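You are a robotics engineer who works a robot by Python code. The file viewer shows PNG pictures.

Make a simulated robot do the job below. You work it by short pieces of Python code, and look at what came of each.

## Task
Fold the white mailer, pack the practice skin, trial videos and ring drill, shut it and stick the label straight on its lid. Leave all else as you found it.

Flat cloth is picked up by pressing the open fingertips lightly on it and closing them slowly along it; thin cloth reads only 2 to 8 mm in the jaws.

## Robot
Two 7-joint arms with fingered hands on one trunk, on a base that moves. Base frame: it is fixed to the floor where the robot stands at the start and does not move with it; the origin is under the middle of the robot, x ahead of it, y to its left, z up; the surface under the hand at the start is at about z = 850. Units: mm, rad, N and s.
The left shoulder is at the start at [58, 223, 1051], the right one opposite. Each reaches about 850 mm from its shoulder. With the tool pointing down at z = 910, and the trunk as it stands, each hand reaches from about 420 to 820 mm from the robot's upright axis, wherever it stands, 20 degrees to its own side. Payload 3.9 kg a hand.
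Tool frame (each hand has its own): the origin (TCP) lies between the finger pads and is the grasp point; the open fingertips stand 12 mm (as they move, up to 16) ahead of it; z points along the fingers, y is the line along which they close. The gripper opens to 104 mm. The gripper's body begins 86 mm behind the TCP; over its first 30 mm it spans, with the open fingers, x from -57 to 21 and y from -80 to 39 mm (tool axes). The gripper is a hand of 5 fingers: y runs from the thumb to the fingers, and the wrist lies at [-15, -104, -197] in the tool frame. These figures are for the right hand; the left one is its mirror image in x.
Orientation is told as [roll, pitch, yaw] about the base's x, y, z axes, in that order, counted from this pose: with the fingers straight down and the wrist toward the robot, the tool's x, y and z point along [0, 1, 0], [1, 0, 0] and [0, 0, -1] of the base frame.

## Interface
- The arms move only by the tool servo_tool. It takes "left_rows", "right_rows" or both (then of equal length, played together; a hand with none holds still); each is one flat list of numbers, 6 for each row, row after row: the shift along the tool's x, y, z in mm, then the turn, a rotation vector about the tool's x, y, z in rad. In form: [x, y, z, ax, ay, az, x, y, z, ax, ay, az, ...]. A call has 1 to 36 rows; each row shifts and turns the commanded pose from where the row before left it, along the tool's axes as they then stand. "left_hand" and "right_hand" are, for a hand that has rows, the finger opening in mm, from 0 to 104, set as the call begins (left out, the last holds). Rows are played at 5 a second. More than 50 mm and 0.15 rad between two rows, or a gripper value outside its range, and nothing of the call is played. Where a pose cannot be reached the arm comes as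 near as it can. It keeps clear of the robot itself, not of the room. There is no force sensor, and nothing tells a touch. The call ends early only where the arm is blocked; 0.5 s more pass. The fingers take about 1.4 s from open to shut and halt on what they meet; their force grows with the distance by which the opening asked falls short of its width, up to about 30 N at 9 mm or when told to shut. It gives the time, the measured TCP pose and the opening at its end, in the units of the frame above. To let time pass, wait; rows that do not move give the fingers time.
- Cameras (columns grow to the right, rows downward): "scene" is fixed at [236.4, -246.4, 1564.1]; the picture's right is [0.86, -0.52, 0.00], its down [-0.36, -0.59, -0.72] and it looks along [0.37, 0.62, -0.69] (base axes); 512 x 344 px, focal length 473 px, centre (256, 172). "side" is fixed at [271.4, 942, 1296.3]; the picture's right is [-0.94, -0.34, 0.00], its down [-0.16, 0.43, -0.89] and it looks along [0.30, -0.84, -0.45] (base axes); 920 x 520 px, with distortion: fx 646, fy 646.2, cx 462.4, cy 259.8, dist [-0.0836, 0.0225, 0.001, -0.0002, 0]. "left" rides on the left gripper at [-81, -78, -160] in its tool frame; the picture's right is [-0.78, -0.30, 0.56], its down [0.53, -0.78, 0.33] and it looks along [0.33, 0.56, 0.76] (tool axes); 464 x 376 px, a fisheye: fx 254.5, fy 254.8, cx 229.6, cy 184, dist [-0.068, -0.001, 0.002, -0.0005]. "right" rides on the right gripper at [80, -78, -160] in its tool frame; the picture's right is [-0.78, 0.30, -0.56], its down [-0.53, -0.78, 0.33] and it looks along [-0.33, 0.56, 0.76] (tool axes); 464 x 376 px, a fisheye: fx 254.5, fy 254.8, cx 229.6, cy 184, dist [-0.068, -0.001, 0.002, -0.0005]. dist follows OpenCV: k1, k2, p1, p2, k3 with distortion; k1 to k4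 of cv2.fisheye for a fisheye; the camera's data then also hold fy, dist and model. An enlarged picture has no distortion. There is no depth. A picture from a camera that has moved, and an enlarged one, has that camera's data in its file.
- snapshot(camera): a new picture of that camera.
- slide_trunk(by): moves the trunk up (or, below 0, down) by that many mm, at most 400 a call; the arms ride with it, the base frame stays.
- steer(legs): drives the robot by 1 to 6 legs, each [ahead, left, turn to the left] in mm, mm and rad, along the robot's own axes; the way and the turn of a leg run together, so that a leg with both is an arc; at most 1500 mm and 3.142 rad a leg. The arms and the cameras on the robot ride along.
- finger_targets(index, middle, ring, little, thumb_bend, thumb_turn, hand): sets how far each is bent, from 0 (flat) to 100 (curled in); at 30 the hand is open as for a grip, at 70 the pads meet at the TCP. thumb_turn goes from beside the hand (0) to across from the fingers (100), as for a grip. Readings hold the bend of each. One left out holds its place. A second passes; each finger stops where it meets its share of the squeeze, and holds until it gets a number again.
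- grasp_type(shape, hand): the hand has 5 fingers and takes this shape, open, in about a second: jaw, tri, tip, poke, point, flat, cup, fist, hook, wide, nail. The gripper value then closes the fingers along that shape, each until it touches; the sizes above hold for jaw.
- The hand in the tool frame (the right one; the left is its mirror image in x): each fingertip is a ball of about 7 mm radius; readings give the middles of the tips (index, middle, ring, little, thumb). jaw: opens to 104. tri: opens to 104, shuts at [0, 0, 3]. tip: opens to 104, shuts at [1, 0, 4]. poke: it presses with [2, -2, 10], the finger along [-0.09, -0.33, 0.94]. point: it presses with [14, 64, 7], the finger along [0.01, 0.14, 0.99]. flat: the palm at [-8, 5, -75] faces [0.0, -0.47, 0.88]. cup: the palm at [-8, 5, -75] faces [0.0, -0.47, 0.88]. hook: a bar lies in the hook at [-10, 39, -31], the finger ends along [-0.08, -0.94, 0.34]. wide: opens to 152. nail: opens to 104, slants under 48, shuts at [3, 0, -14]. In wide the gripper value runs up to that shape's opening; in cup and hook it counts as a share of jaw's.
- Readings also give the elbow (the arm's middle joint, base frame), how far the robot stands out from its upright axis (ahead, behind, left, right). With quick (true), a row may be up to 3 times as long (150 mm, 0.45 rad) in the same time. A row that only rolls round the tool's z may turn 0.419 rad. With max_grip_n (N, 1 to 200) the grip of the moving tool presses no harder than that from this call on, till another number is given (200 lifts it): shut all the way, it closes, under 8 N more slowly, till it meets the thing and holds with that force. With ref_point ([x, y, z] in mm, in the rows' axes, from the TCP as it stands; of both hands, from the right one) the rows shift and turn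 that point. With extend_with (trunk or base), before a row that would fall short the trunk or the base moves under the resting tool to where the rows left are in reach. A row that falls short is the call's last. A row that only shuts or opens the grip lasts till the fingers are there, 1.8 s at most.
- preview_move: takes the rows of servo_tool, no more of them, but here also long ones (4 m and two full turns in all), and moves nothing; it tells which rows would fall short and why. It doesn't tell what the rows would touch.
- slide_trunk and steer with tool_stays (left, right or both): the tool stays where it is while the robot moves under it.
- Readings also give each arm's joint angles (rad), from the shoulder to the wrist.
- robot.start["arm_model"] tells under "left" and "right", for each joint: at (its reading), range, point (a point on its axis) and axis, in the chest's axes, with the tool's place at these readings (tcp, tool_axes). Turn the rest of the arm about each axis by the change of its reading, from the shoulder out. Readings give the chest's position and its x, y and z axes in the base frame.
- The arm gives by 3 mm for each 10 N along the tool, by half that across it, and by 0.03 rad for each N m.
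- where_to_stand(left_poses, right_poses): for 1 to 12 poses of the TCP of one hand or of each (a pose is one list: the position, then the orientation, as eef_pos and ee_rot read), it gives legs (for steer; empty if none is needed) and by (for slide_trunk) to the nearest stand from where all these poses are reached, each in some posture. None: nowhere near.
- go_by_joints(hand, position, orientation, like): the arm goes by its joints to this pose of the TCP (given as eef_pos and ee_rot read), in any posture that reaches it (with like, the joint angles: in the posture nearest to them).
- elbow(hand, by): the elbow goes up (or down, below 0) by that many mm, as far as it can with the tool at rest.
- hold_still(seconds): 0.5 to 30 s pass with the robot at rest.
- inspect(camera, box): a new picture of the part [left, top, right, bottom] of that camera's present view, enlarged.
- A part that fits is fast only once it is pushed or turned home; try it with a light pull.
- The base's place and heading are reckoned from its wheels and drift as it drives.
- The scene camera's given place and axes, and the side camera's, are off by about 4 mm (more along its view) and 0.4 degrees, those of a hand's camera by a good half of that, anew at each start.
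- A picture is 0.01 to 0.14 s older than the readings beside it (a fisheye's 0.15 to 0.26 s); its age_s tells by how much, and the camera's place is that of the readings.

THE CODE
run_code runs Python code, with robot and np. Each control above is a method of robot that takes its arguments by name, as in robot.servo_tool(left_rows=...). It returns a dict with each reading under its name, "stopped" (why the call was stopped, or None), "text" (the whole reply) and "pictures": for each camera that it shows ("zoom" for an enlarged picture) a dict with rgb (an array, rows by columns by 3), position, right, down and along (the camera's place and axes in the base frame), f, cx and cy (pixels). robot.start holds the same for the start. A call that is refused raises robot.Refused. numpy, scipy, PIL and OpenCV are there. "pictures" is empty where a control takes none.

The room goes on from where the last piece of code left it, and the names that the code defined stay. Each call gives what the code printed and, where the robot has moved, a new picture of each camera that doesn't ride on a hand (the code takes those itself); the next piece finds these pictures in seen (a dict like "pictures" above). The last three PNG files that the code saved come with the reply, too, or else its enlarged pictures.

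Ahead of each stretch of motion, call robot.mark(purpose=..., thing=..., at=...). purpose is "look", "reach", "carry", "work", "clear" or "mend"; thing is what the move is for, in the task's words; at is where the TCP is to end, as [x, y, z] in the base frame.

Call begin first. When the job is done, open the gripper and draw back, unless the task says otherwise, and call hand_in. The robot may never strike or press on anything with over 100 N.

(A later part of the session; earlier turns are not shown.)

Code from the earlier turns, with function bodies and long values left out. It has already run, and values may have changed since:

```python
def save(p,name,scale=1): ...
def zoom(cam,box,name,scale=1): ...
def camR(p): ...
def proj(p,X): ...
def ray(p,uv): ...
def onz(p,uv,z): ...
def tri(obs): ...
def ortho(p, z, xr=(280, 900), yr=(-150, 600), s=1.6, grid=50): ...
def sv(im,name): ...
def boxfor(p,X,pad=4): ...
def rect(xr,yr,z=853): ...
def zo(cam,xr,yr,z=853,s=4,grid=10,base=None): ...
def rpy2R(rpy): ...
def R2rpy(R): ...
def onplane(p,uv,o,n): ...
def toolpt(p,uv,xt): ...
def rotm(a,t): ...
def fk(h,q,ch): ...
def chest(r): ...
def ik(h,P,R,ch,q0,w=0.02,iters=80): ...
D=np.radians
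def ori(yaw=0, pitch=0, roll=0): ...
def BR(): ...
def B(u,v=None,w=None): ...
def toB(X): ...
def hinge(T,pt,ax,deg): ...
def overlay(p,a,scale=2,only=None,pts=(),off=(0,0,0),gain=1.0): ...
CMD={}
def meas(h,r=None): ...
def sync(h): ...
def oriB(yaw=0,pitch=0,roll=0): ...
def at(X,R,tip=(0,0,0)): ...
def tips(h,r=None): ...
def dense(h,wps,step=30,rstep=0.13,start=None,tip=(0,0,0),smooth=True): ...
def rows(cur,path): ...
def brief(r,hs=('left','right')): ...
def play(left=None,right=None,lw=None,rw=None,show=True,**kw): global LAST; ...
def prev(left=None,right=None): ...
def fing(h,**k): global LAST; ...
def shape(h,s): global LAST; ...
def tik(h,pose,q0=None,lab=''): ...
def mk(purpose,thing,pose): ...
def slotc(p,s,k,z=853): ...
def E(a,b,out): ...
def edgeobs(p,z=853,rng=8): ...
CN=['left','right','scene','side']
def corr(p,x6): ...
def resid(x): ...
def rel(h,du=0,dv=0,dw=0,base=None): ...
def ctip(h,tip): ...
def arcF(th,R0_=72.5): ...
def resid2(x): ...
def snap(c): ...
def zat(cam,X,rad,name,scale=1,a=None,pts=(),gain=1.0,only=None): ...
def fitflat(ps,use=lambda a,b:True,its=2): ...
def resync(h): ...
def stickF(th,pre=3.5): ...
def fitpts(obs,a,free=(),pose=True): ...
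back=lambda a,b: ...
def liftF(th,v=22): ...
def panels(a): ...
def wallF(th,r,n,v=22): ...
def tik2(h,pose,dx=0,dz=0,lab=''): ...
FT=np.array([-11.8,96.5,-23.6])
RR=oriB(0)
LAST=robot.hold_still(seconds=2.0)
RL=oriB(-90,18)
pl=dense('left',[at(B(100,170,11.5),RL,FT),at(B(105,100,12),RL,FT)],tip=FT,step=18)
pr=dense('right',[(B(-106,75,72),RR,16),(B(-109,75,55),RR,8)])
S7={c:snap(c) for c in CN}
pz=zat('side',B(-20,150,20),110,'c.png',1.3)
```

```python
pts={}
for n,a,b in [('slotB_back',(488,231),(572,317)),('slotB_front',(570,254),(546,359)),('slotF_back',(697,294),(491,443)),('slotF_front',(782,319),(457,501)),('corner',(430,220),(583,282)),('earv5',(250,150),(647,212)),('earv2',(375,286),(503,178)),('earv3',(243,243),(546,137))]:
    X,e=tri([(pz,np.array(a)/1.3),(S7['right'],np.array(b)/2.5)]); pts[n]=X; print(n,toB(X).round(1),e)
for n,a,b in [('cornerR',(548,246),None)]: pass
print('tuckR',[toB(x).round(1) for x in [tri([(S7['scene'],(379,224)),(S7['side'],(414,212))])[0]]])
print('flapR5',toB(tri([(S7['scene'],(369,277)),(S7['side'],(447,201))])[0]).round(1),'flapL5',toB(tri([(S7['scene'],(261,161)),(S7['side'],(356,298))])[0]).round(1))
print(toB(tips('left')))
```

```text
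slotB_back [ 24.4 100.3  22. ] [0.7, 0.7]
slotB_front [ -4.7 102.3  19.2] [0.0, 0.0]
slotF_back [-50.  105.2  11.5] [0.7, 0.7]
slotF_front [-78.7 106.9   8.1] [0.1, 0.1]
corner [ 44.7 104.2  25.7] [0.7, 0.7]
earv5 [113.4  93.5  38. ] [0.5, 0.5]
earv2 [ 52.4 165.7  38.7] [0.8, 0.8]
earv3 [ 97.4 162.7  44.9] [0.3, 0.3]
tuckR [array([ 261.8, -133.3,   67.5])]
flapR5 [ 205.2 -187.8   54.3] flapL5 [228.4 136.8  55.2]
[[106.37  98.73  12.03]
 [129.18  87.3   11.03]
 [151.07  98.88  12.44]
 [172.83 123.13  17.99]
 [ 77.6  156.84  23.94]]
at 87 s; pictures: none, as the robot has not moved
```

```python
BOX={'c':B(-34,-5,0)[:2],'yaw':D(1.6)}
RR=oriB(0); RL=oriB(-90,18)
mk('work','white mailer, base',(B(-71,75,7),RR))
fing('right',index=30,middle=30,ring=30,little=30)
pr=dense('right',[(B(-75,75,26),RR,12),(B(-71.5,75,7),RR,6)])
pl=[CMD['left']]*(len(pr)-1)+dense('left',[at(B(131,101,15),RL,FT)],tip=FT,step=6)
play(pl,pr,max_grip_n=200); print(toB(tips('right')),toB(tips('left')))
S7={c:snap(c) for c in CN}
front=lambda a,b:max(abs(a[0]),abs(b[0]))<72
fitflat([S7['right']],use=front,its=3)
sv(overlay(S7['left'],{'F':81,'B':22},2.5),'b.png'); sv(overlay(S7['right'],{'F':81,'B':22},2.5),'a.png')
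pz=zat('side',B(10,120,20),110,'c.png',1.3)
```

```text
right [55.0, 55.0, 54.0, 56.0, 68.0, 100.0] [[4.9, 20.0, 7.8], [-10.6, 24.3, 7.8], [-26.2, 25.1, 5.9], [-46.3, 23.8, -8.7], [0.2, -12.0, 3.3]] None
t 90.2 stopped None
  left box [143.5 185.9 -39.1] rpy [ -0.1 -17.8 -87.5] meas-cmd [ 0.7  0.4 -1.8] [0.2 0.1 0.8] w 50.8 bend [2.0, 1.0, 2.0, 0.0, 97.0, 1.0] q [ 0.97  0.38 -0.66  0.63  1.71 -1.43 -1.64]
  right box [-68.6  72.6  10.6] rpy [-0.2 -2.4  0.7] meas-cmd [ 2.9 -2.4  3.6] [-0.1 -2.4 -0.9] w 57.9 bend [29.0, 27.0, 30.0, 30.0, 69.0, 100.0] q [ 1.58  0.04 -2.02  2.    0.73 -1.51  2.14]
[[ -7.92  77.67  11.03]
 [ -3.4   59.99   9.18]
 [ -8.96  44.08  11.91]
 [-13.54  28.61  32.09]
 [-80.48  72.95   6.8 ]] [[134.69 102.83   9.74]
 [156.26  91.15   9.98]
 [176.91 101.46  10.72]
 [199.38 125.79  18.71]
 [104.21 159.29  24.7 ]]
box [464.75 180.85] -4.56 n 15 med 0.12
at 90 s; pictures: scene, side, b.png, a.png, c.png
```

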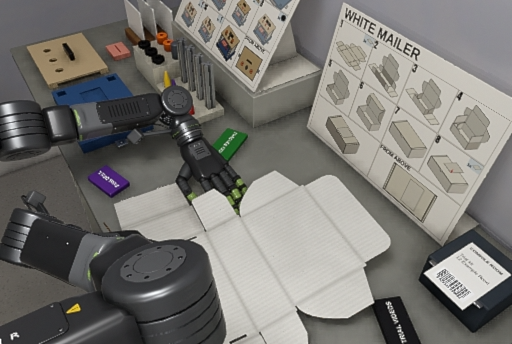

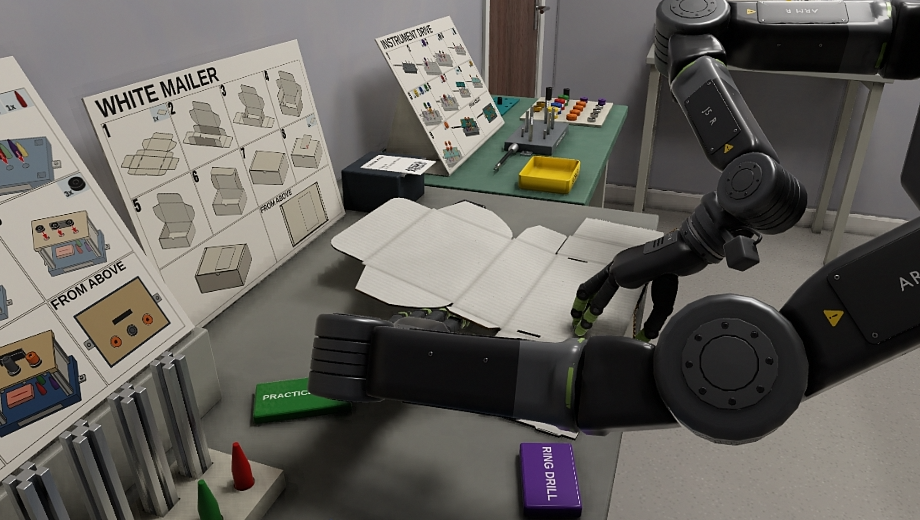

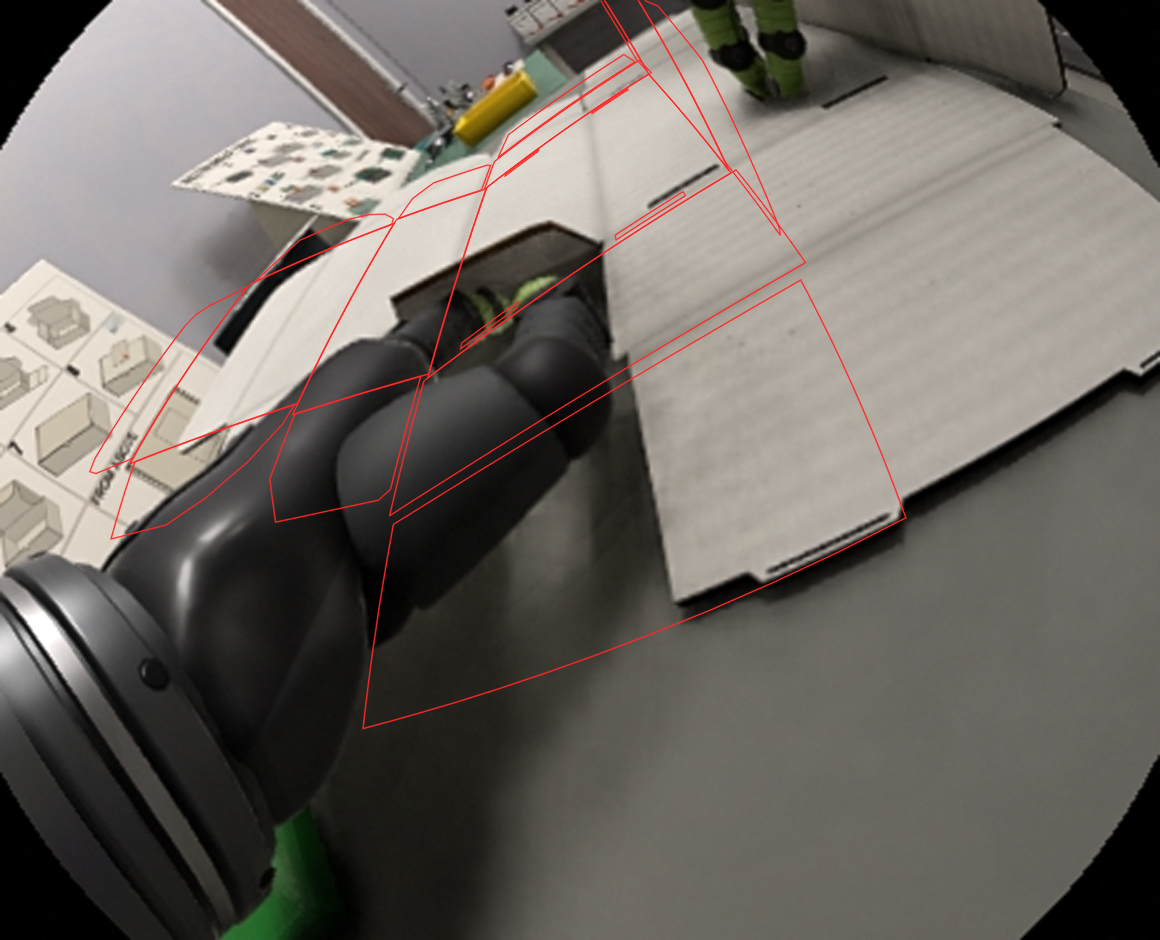

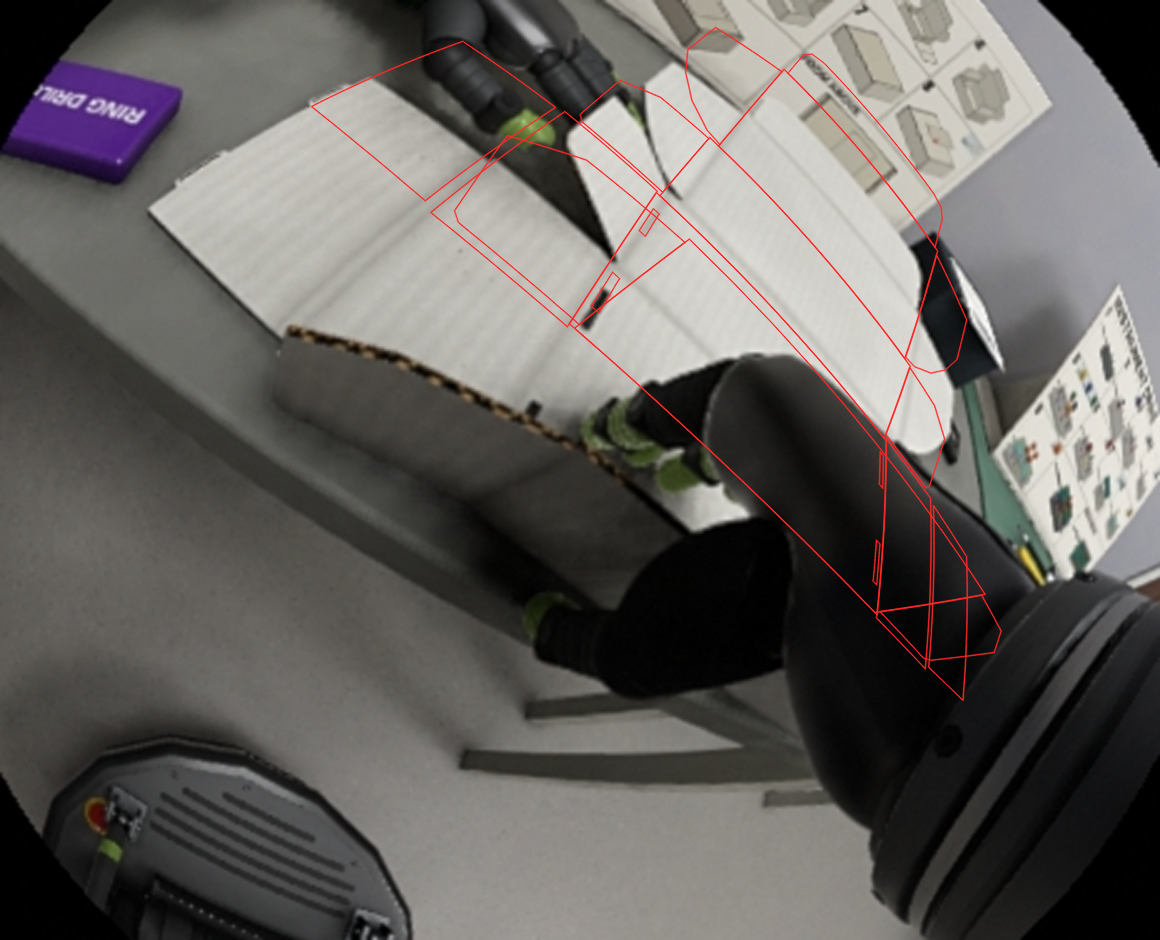

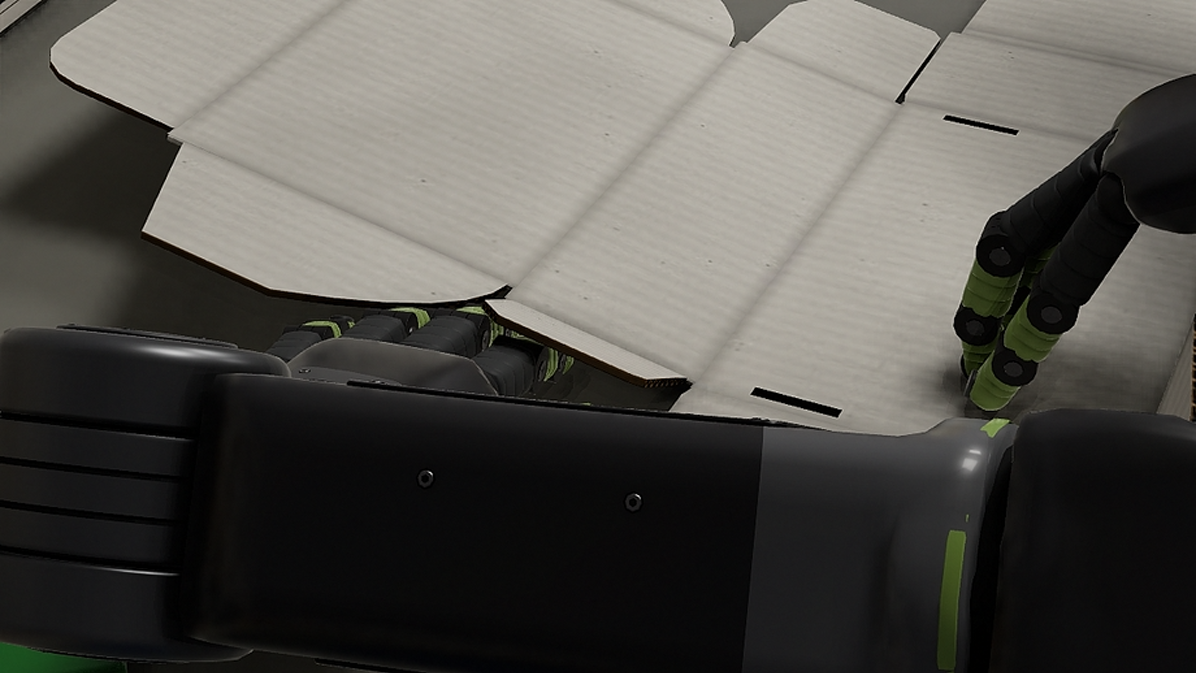

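```python
BOX['c']=np.array([372.,192.]); BOX['yaw']=D(0)
a={'F':81,'eFL':-11,'eFR':-11,'B':20,'eBL':30}
pzs=zat('side',[430,190,880],330,'a.png',scale=1.3,a=a)
pzc=zat('scene',[430,190,880],330,'b.png',scale=1.3,a=a)
pr=snap('right'); pl=snap('left')
sv(np.hstack([overlay(pl,a,2),overlay(pr,a,2)]),'c.png')
```

```text
at 90 s; pictures: a.png, b.png, c.png
```

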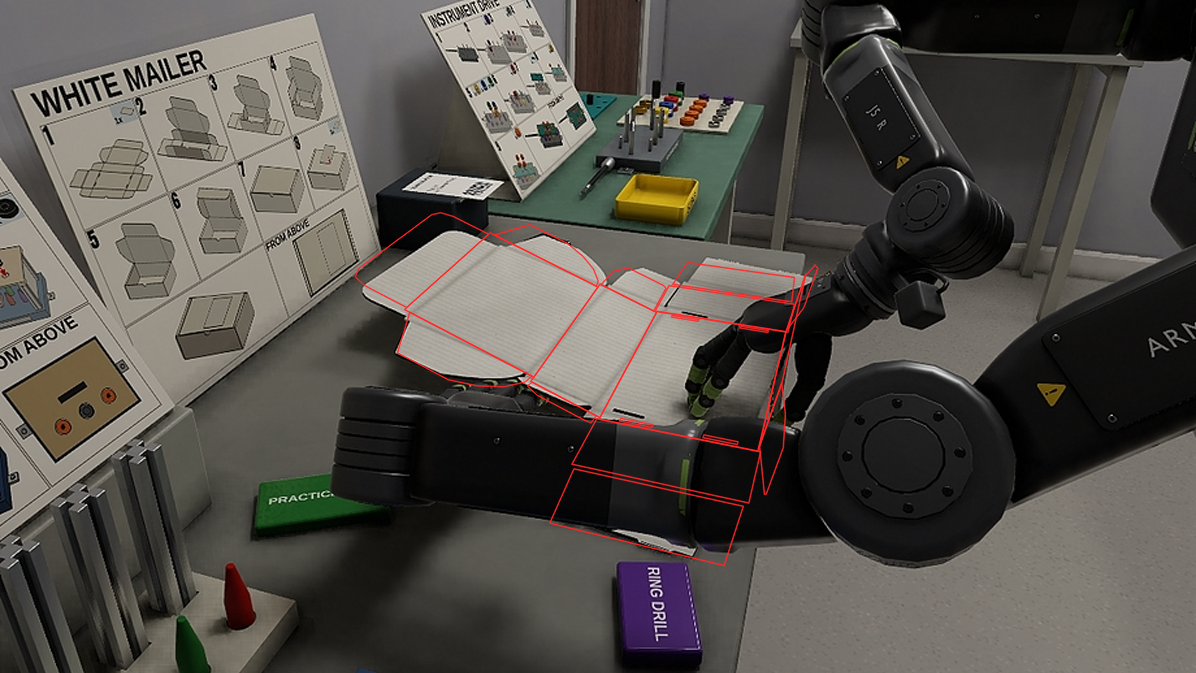

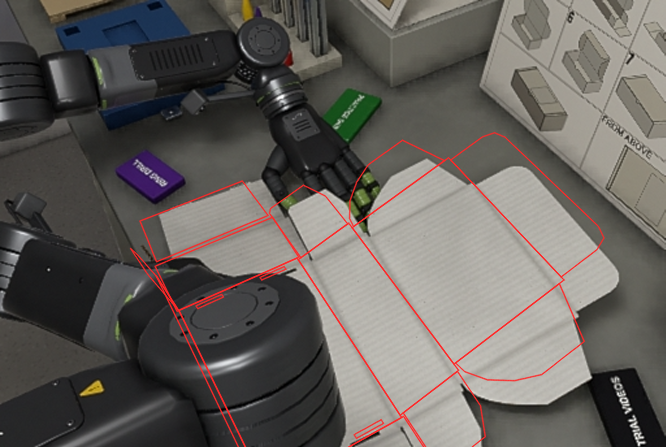

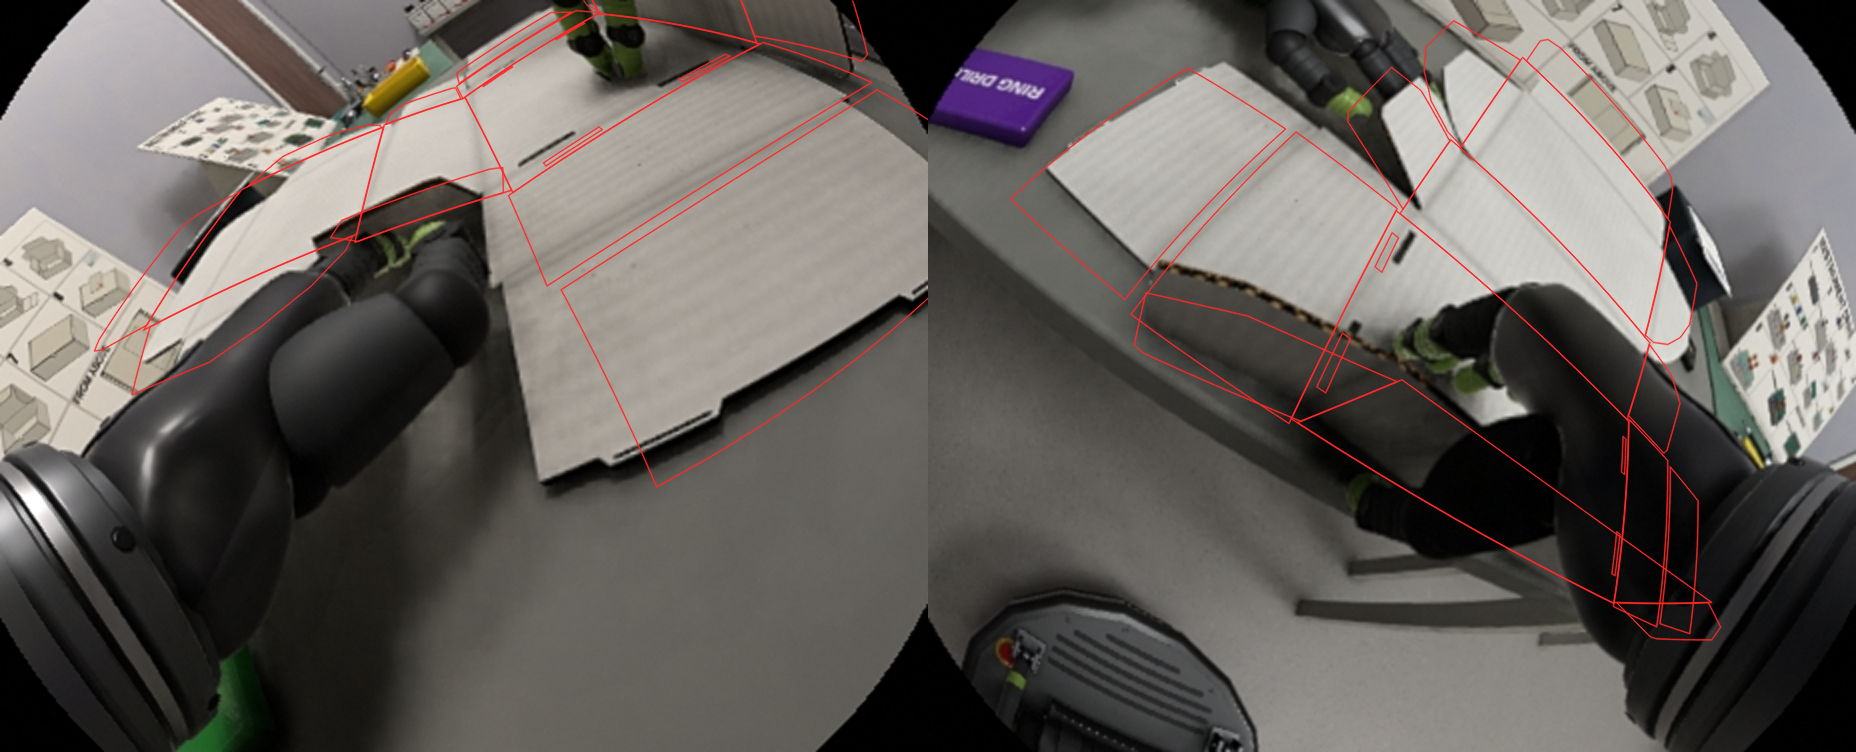

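```python
obs=[(pl,np.array([520,165])/2,None,(53,109,2.5)),(pl,np.array([575,133])/2,None,(23,109,2.5)),(pl,np.array([659,85])/2,None,(-23,109,2.5)),(pl,np.array([541,481])/2,'iL',2),
(pr,np.array([484,233])/2,None,(53,109,2.5)),(pr,np.array([468,262])/2,None,(23,109,2.5)),(pr,np.array([120,167])/2,'iL',1),(pr,np.array([298,64])/2,'iL',2),
(pzs,np.array([612,409])/1.3,None,(53,109,2.5)),(pzs,np.array([645,417])/1.3,None,(23,109,2.5))]
a=fitpts(obs,a)
a['B']=15
pzs=zat('side',[430,190,860],200,'a.png',scale=1.3,a=a)
pzc=zat('scene',[430,190,880],330,'b.png',scale=1.6,a=a)
sv(np.hstack([overlay(pl,a,2),overlay(pr,a,2)]),'c.png')
for h in ('left','right'): print(h, toB(tips(h)).round(1))
brief(LAST)
```

```text
box [372.7 186.3] -4.93 {} [2.1 1.2 1.5 1.8 2.9 2.6 0.5 0.8 2.2 2.4]
left [[118.  126.    9.7]
 [140.8 116.9  10. ]
 [160.1 129.5  10.7]
 [179.7 156.2  18.7]
 [ 81.3 178.7  24.7]]
right [[-20.8  84.8  11. ]
 [-14.3  67.8   9.2]
 [-18.   51.3  11.9]
 [-20.8  35.4  32.1]
 [-92.4  71.9   6.8]]
t 90.2 stopped None
  left box [117.3 209.6 -39.1] rpy [ -0.1 -17.8 -87.5] meas-cmd [ 0.7  0.5 -1.8] [0.2 0.1 0.8] w 50.8 bend [2.0, 1.0, 2.0, 0.0, 97.0, 1.0] q [ 0.97  0.38 -0.66  0.63  1.71 -1.43 -1.64]
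  right box [-80.5  72.8  10.6] rpy [-0.2 -2.4  0.7] meas-cmd [ 3.1 -2.1  3.6] [-0.1 -2.4 -0.9] w 57.9 bend [29.0, 27.0, 30.0, 30.0, 69.0, 100.0] q [ 1.58  0.04 -2.02  2.    0.73 -1.51  2.14]
at 90 s; pictures: a.png, b.png, c.png
```

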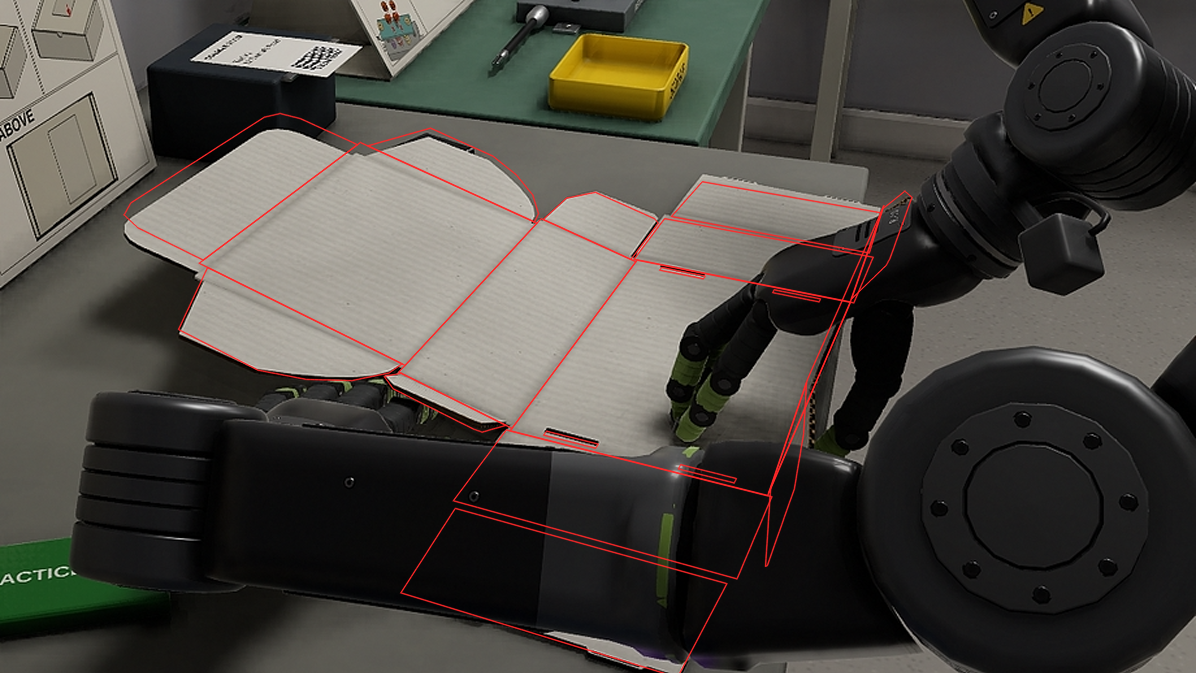

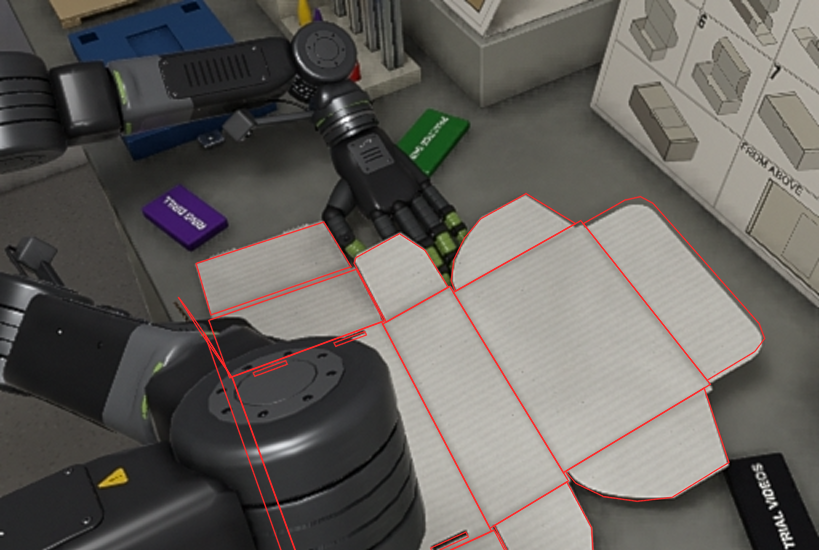

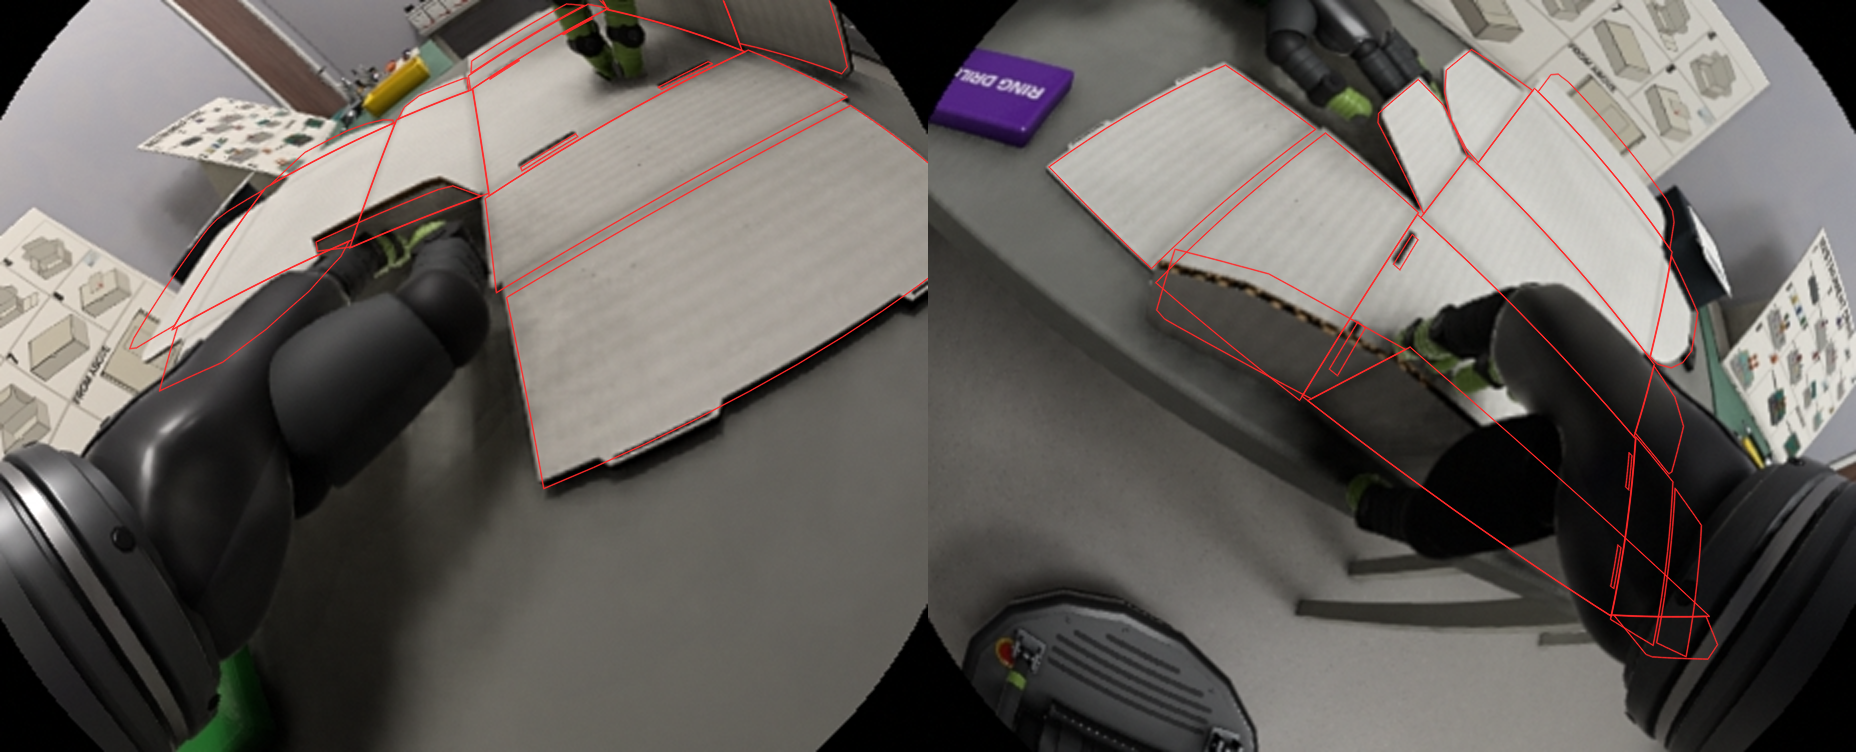

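```python
def wallB(th,r,n,v):
    t=D(th); return np.array([70.7+r*np.cos(t)+n*np.sin(t),v,2.5+r*np.sin(t)-n*np.cos(t)])
ft=np.array(LAST['left_fingertips']); print(ft)
for th,yw,pt in [(18,-90,18),(35,-95,18),(50,-100,12),(70,-105,0),(90,-105,-10),(110,-105,-15),(130,-100,-15),(143,-95,-15)]:
    ps=at(B(wallB(th,61,9.2,100)),oriB(yw,pt),FT); tik2('left',ps,lab=str(th))
    print('    thumb',toB(ps[0]+ps[1]@ft[4]).round(0),'cam',toB(ps[0]+ps[1]@np.array([-81,-78,-160])).round(0))
```

```text
[[-10.1  93.9 -21.1]
 [ 11.3 105.4 -17.7]
 [ 32.1  96.1 -21.5]
 [ 54.9  75.7 -36.5]
 [-39.8  44.3 -52.7]]
18 left NO 21 0.00 [ 1.22  0.14 -0.68  0.03  1.64 -1.54 -1.97] el [ 266.  465. 1089.] wr [542. 512. 973.]
    thumb [104. 159.  24.] cam [ 62. 308.  88.]
35 left NO 28 0.00 [ 1.26  0.13 -0.72  0.03  1.65 -1.62 -1.99] el [ 270.  462. 1100.] wr [550. 508. 994.]
    thumb [103. 161.  41.] cam [ 75. 313. 106.]
50 left NO 22 0.00 [ 1.32  0.11 -0.81  0.03  1.61 -1.66 -1.99] el [ 275.  452. 1118.] wr [ 563.  492. 1030.]
    thumb [ 99. 161.  61.] cam [ 83. 308. 140.]
70 left ok 0.27 [ 1.35  0.17 -1.06  0.3   1.68 -1.64 -1.83] el [ 275.  469. 1122.] wr [ 575.  457. 1081.]
    thumb [ 87. 158.  86.] cam [ 79. 286. 193.]
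90 left ok 0.50 [ 1.38  0.39 -1.34  0.84  1.8  -1.51 -1.5 ] el [ 261.  538. 1132.] wr [ 543.  428. 1120.]
    thumb [ 65. 152. 101.] cam [ 51. 261. 228.]
110 left ok 0.54 [ 1.42  0.47 -1.42  1.07  1.77 -1.46 -1.36] el [ 253.  563. 1142.] wr [ 516.  412. 1133.]
    thumb [ 43. 149. 105.] cam [ 26. 247. 240.]
130 left ok 0.60 [ 1.38  0.58 -1.41  1.27  1.74 -1.4  -1.19] el [ 236.  594. 1134.] wr [ 484.  420. 1125.]
    thumb [ 18. 147.  97.] cam [ -6. 243. 232.]
143 left ok 0.65 [ 1.33  0.64 -1.38  1.39  1.69 -1.36 -1.05] el [ 222.  612. 1125.] wr [ 461.  426. 1117.]
    thumb [  3. 145.  88.] cam [-30. 239. 223.]
at 90 s; pictures: none, as the robot has not moved
```

```python
plan=[(18,-82,18),(35,-82,18),(50,-88,12),(70,-100,0),(90,-105,-10),(110,-105,-15),(130,-100,-15),(143,-95,-15)]
for th,yw,pt in plan:
    ps=at(B(wallB(th,61,9.2,100)),oriB(yw,pt),FT); tik2('left',ps,lab=str(th))
    print('    thumb',toB(ps[0]+ps[1]@ft[4]).round(0))
wl=[at(B(130,116,10),oriB(-82,18),FT)]+[at(B(wallB(th,61,9.2,100)),oriB(yw,pt),FT) for th,yw,pt in plan]
pL=dense('left',wl,step=16,tip=FT); print(len(pL))
prev(left=pL)
print(ctip('left',FT), np.array(LAST['right_fingertips']), toB(CMD['right'][0]), np.degrees(R2rpy(BR().T@CMD['right'][1])))
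```

```text
18 left ok 0.48 [ 1.02  0.3  -0.68  0.51  1.7  -1.4  -1.67] el [ 231.  517. 1035.] wr [526. 521. 966.]
    thumb [ 96. 154.  24.]
35 left ok 0.63 [ 1.    0.37 -0.72  0.67  1.74 -1.38 -1.57] el [ 222.  537. 1031.] wr [520. 521. 983.]
    thumb [ 90. 154.  41.]
50 left ok 0.56 [ 1.11  0.37 -0.87  0.66  1.77 -1.44 -1.57] el [ 237.  536. 1059.] wr [ 537.  507. 1022.]
    thumb [ 87. 156.  61.]
70 left ok 0.47 [ 1.29  0.32 -1.14  0.6   1.79 -1.54 -1.63] el [ 261.  517. 1107.] wr [ 559.  465. 1081.]
    thumb [ 82. 156.  86.]
90 left ok 0.50 [ 1.38  0.39 -1.34  0.84  1.8  -1.51 -1.5 ] el [ 261.  538. 1132.] wr [ 543.  428. 1120.]
    thumb [ 65. 152. 101.]
110 left ok 0.54 [ 1.42  0.47 -1.42  1.07  1.77 -1.46 -1.36] el [ 253.  563. 1142.] wr [ 516.  412. 1133.]
    thumb [ 43. 149. 105.]
130 left ok 0.60 [ 1.38  0.58 -1.41  1.27  1.74 -1.4  -1.19] el [ 236.  594. 1134.] wr [ 484.  420. 1125.]
    thumb [ 18. 147.  97.]
143 left ok 0.65 [ 1.33  0.64 -1.38  1.39  1.69 -1.36 -1.05] el [ 222.  612. 1125.] wr [ 461.  426. 1117.]
    thumb [  3. 145.  88.]
19
every row is in reach
left fingertips at the last pose, as now bent (base frame): [[411.0, 285.0, 896.0], [431.0, 272.0, 889.0], [453.0, 276.0, 895.0], [478.0, 288.0, 914.0], [389.0, 330.0, 939.0]]
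[114.55 123.79  15.  ] [[  6.   60.6   2.1]
 [-11.6  65.3   4.2]
 [-27.6  60.1   1.3]
 [-43.2  56.6 -19. ]
 [  0.2 -12.    3.3]] [-83.67  74.92   7.  ] [0.   0.   6.53]
at 90 s; pictures: scene, side
```

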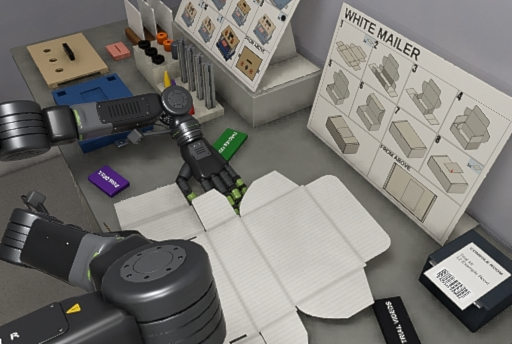

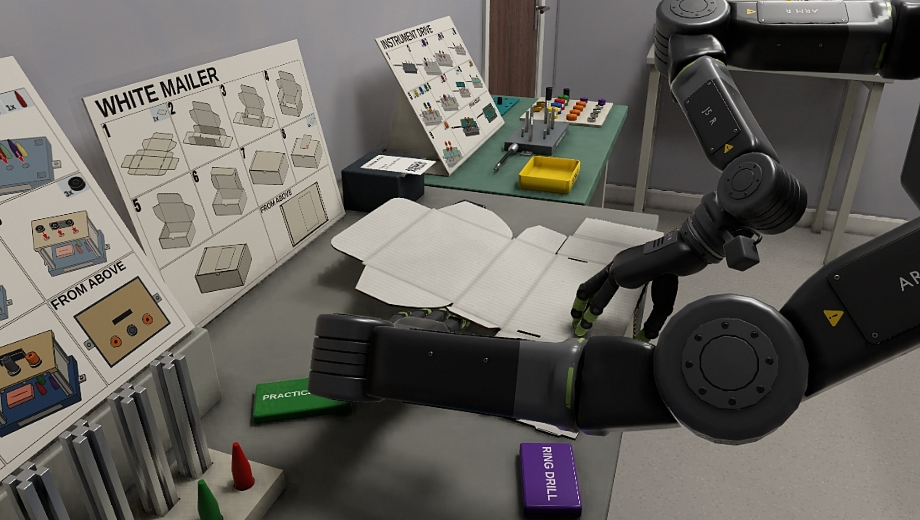

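```python
RM=np.array([-11.6,62,4.])
Xr=ctip('right',RM)+[9,0,-4]
psR=at(B(Xr),oriB(4,-3),RM)
pR=dense('right',[psR],step=6,tip=RM)
wl=[at(B(128,122,14),oriB(-82,18),FT),at(B(130,100,15),oriB(-82,18),FT),at(B(wallB(35,60,9.2,97)),oriB(-82,18),FT)]
pL=dense('left',wl,step=12,tip=FT); print(len(pL),len(pR))
mk('work','back wall of the white mailer',pL[-1])
r=play(pL,pR)
pl=snap('left'); pr=snap('right'); ps_=snap('side')
for h in ('left','right'): print(h, toB(tips(h)).round(1))
a['B']=40; a['eBL']=15
sv(np.hstack([overlay(pl,a,2),overlay(pr,a,2)]),'c.png'); sv(overlay(ps_,a,1.5),'a.png')
```

```text
6 2
t 91.9 stopped None
  left box [126.2 182.7 -25.7] rpy [  0.1 -17.2 -85.9] meas-cmd [ 1.1  0.4 -2.8] [ 0.8 -0.   1.1] w 51.9 bend [5.0, 2.0, 2.0, 0.0, 98.0, 0.0] q [ 0.96  0.37 -0.66  0.74  1.67 -1.37 -1.51]
  right box [-68.8  76.9  14.3] rpy [-0.3 -0.1 -1.9] meas-cmd [ 5.4 -0.8  8.1] [-0.4 -3.  -1. ] w 54.8 bend [30.0, 28.0, 30.0, 30.0, 68.0, 100.0] q [ 1.6   0.04 -2.    1.94  0.81 -1.49  2.11]
left [[130.1 101.6  17.3]
 [152.5  91.6  20. ]
 [171.3 104.1  22.3]
 [190.  130.6  31.6]
 [ 89.9 150.7  38. ]]
right [[ -9.6  85.5  11.9]
 [ -5.   66.8  10.1]
 [ -7.3  52.4  13.2]
 [-10.   36.8  33.6]
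 [-80.1  77.3  12.2]]
at 92 s; pictures: scene, side, c.png, a.png
```

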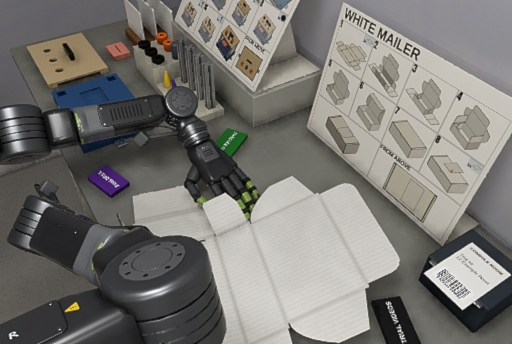

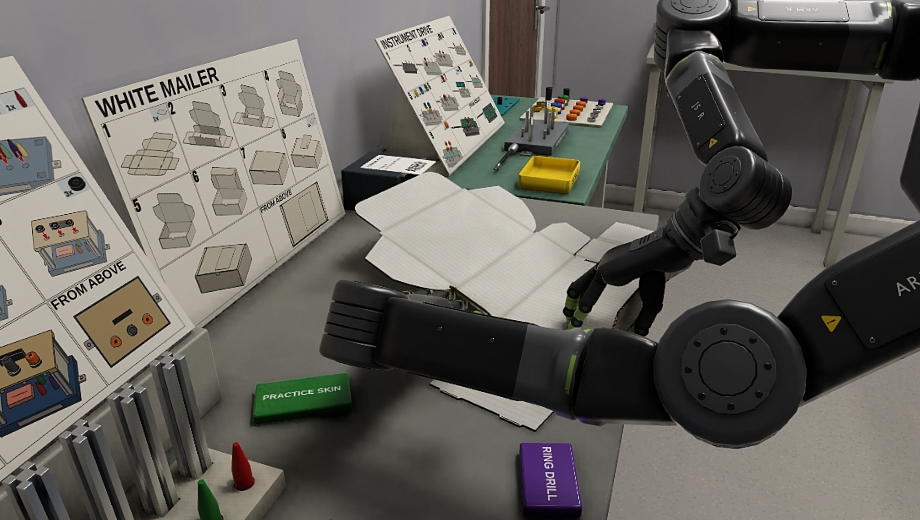

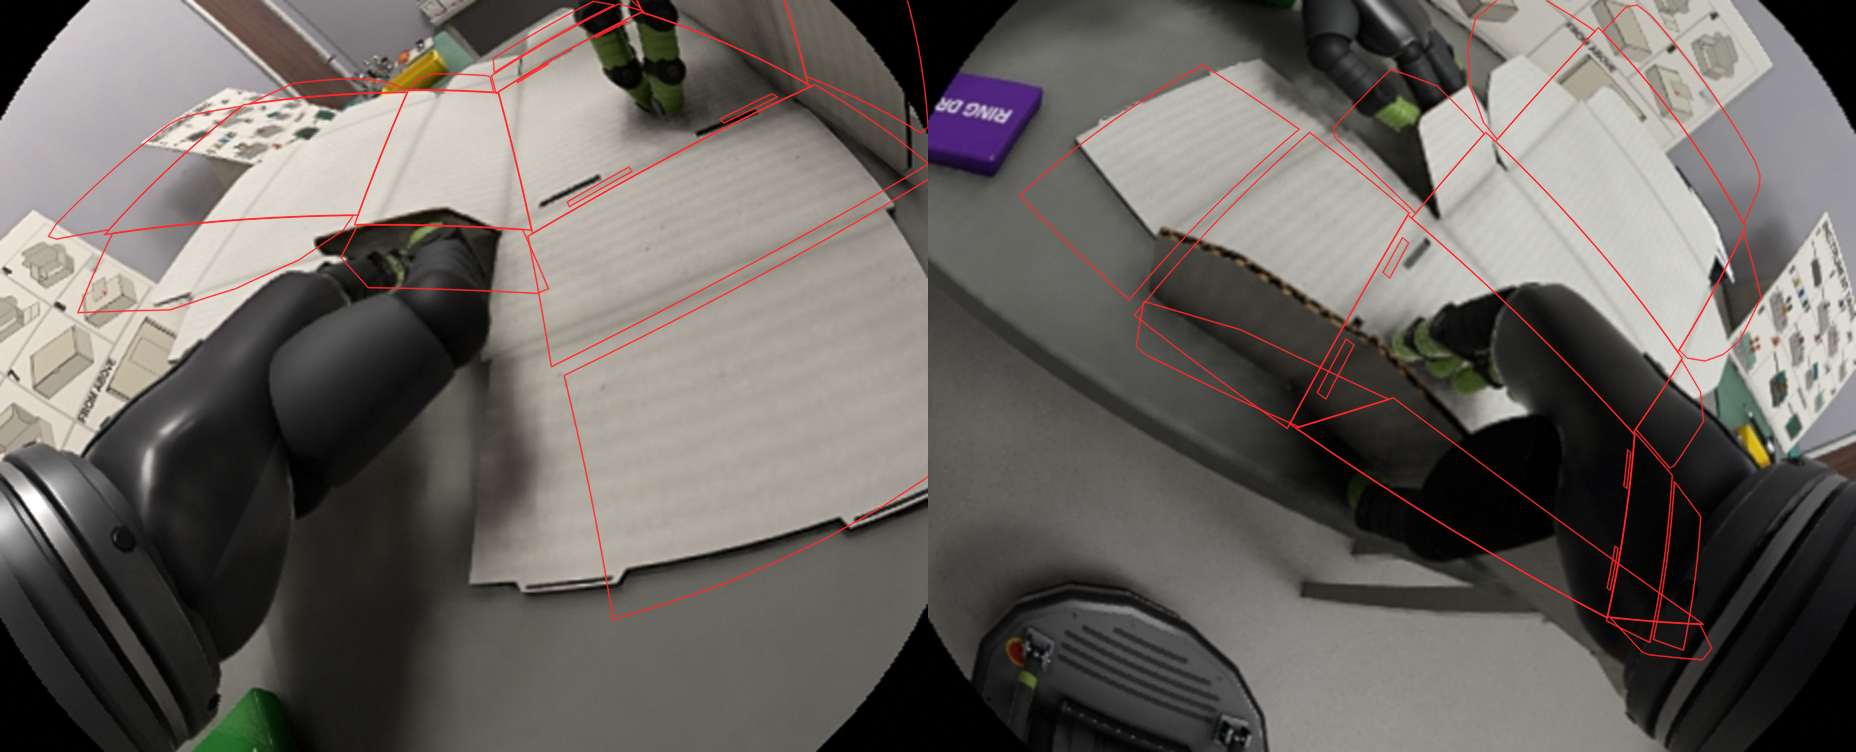

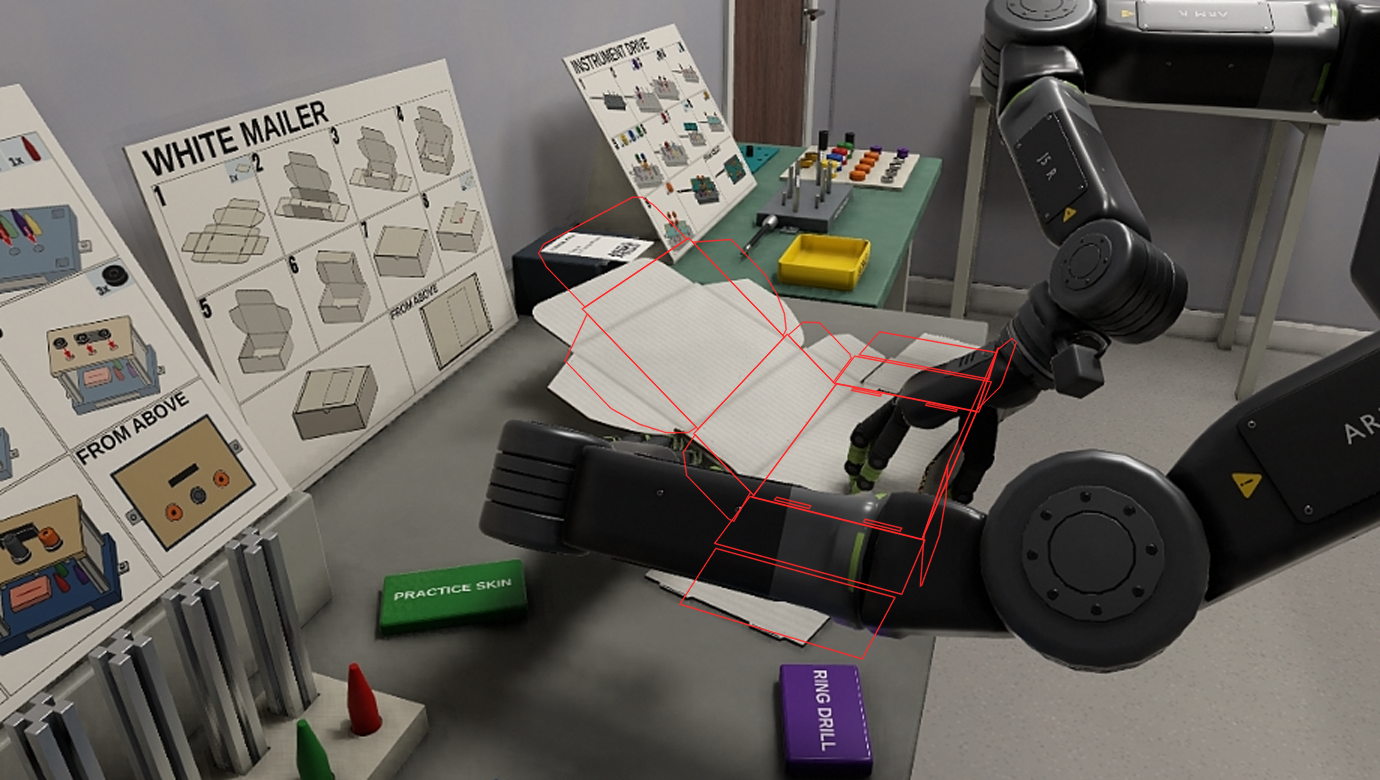

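```python
obs=[(pl,np.array([541,205])/2,None,(53,109,2.5)),(pl,np.array([599,177])/2,None,(23,109,2.5)),(pl,np.array([697,133])/2,None,(-23,109,2.5)),(pl,np.array([471,583])/2,'iL',2),
(pr,np.array([1427-928,241])/2,None,(53,109,2.5)),(pr,np.array([1407-928,266])/2,None,(23,109,2.5)),(pr,np.array([1077-928,140])/2,'iL',1),(pr,np.array([1258-928,59])/2,'iL',2),
(ps_,np.array([644,576])/1.5,'iL',2),(ps_,np.array([809,644])/1.5,'iL',1)]
a=fitpts(obs,a)
a=fitpts([(ps_,np.array([686,430])/1.5,'lid',3),(ps_,np.array([800,346])/1.5,'lid',0),(pr,np.array([1478-928,86])/2,'eBL',3),(pr,np.array([1420-928,125])/2,'eBL',2),(pl,np.array([316,240])/2,'eBL',3),(pl,np.array([446,208])/2,'eBL',2)],a,free=('B','eBL'),pose=False)
for h in ('left','right'): print(h, toB(tips(h)).round(1))
sv(np.hstack([overlay(pl,a,2),overlay(pr,a,2)]),'c.png')
p1=zat('left',B(125,110,30),70,'a.png',scale=1.3,a=None,gain=1.5)
p2=zat('scene',B(125,130,30),110,'b.png',scale=1.6,a=a,pts=tips('left'))
```

```text
box [368.7 183.4] -13.79 {} [1.3 0.5 0.7 1.3 1.9 1.7 1.5 0.3 1.3 2.5]
box [368.7 183.4] -13.79 {'B': np.float64(22.4), 'eBL': np.float64(42.9)} [1.2 1.4 5.4 2.8 4.1 3.1]
left [[116.2 124.2  17.3]
 [139.8 117.8  20. ]
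 [156.4 132.9  22.3]
 [170.9 162.   31.6]
 [ 68.9 166.5  38. ]]
right [[-19.5  86.8  11.9]
 [-12.   68.9  10.1]
 [-12.1  54.4  13.2]
 [-12.3  38.5  33.6]
 [-87.8  67.8  12.2]]
at 92 s; pictures: c.png, a.png, b.png
```

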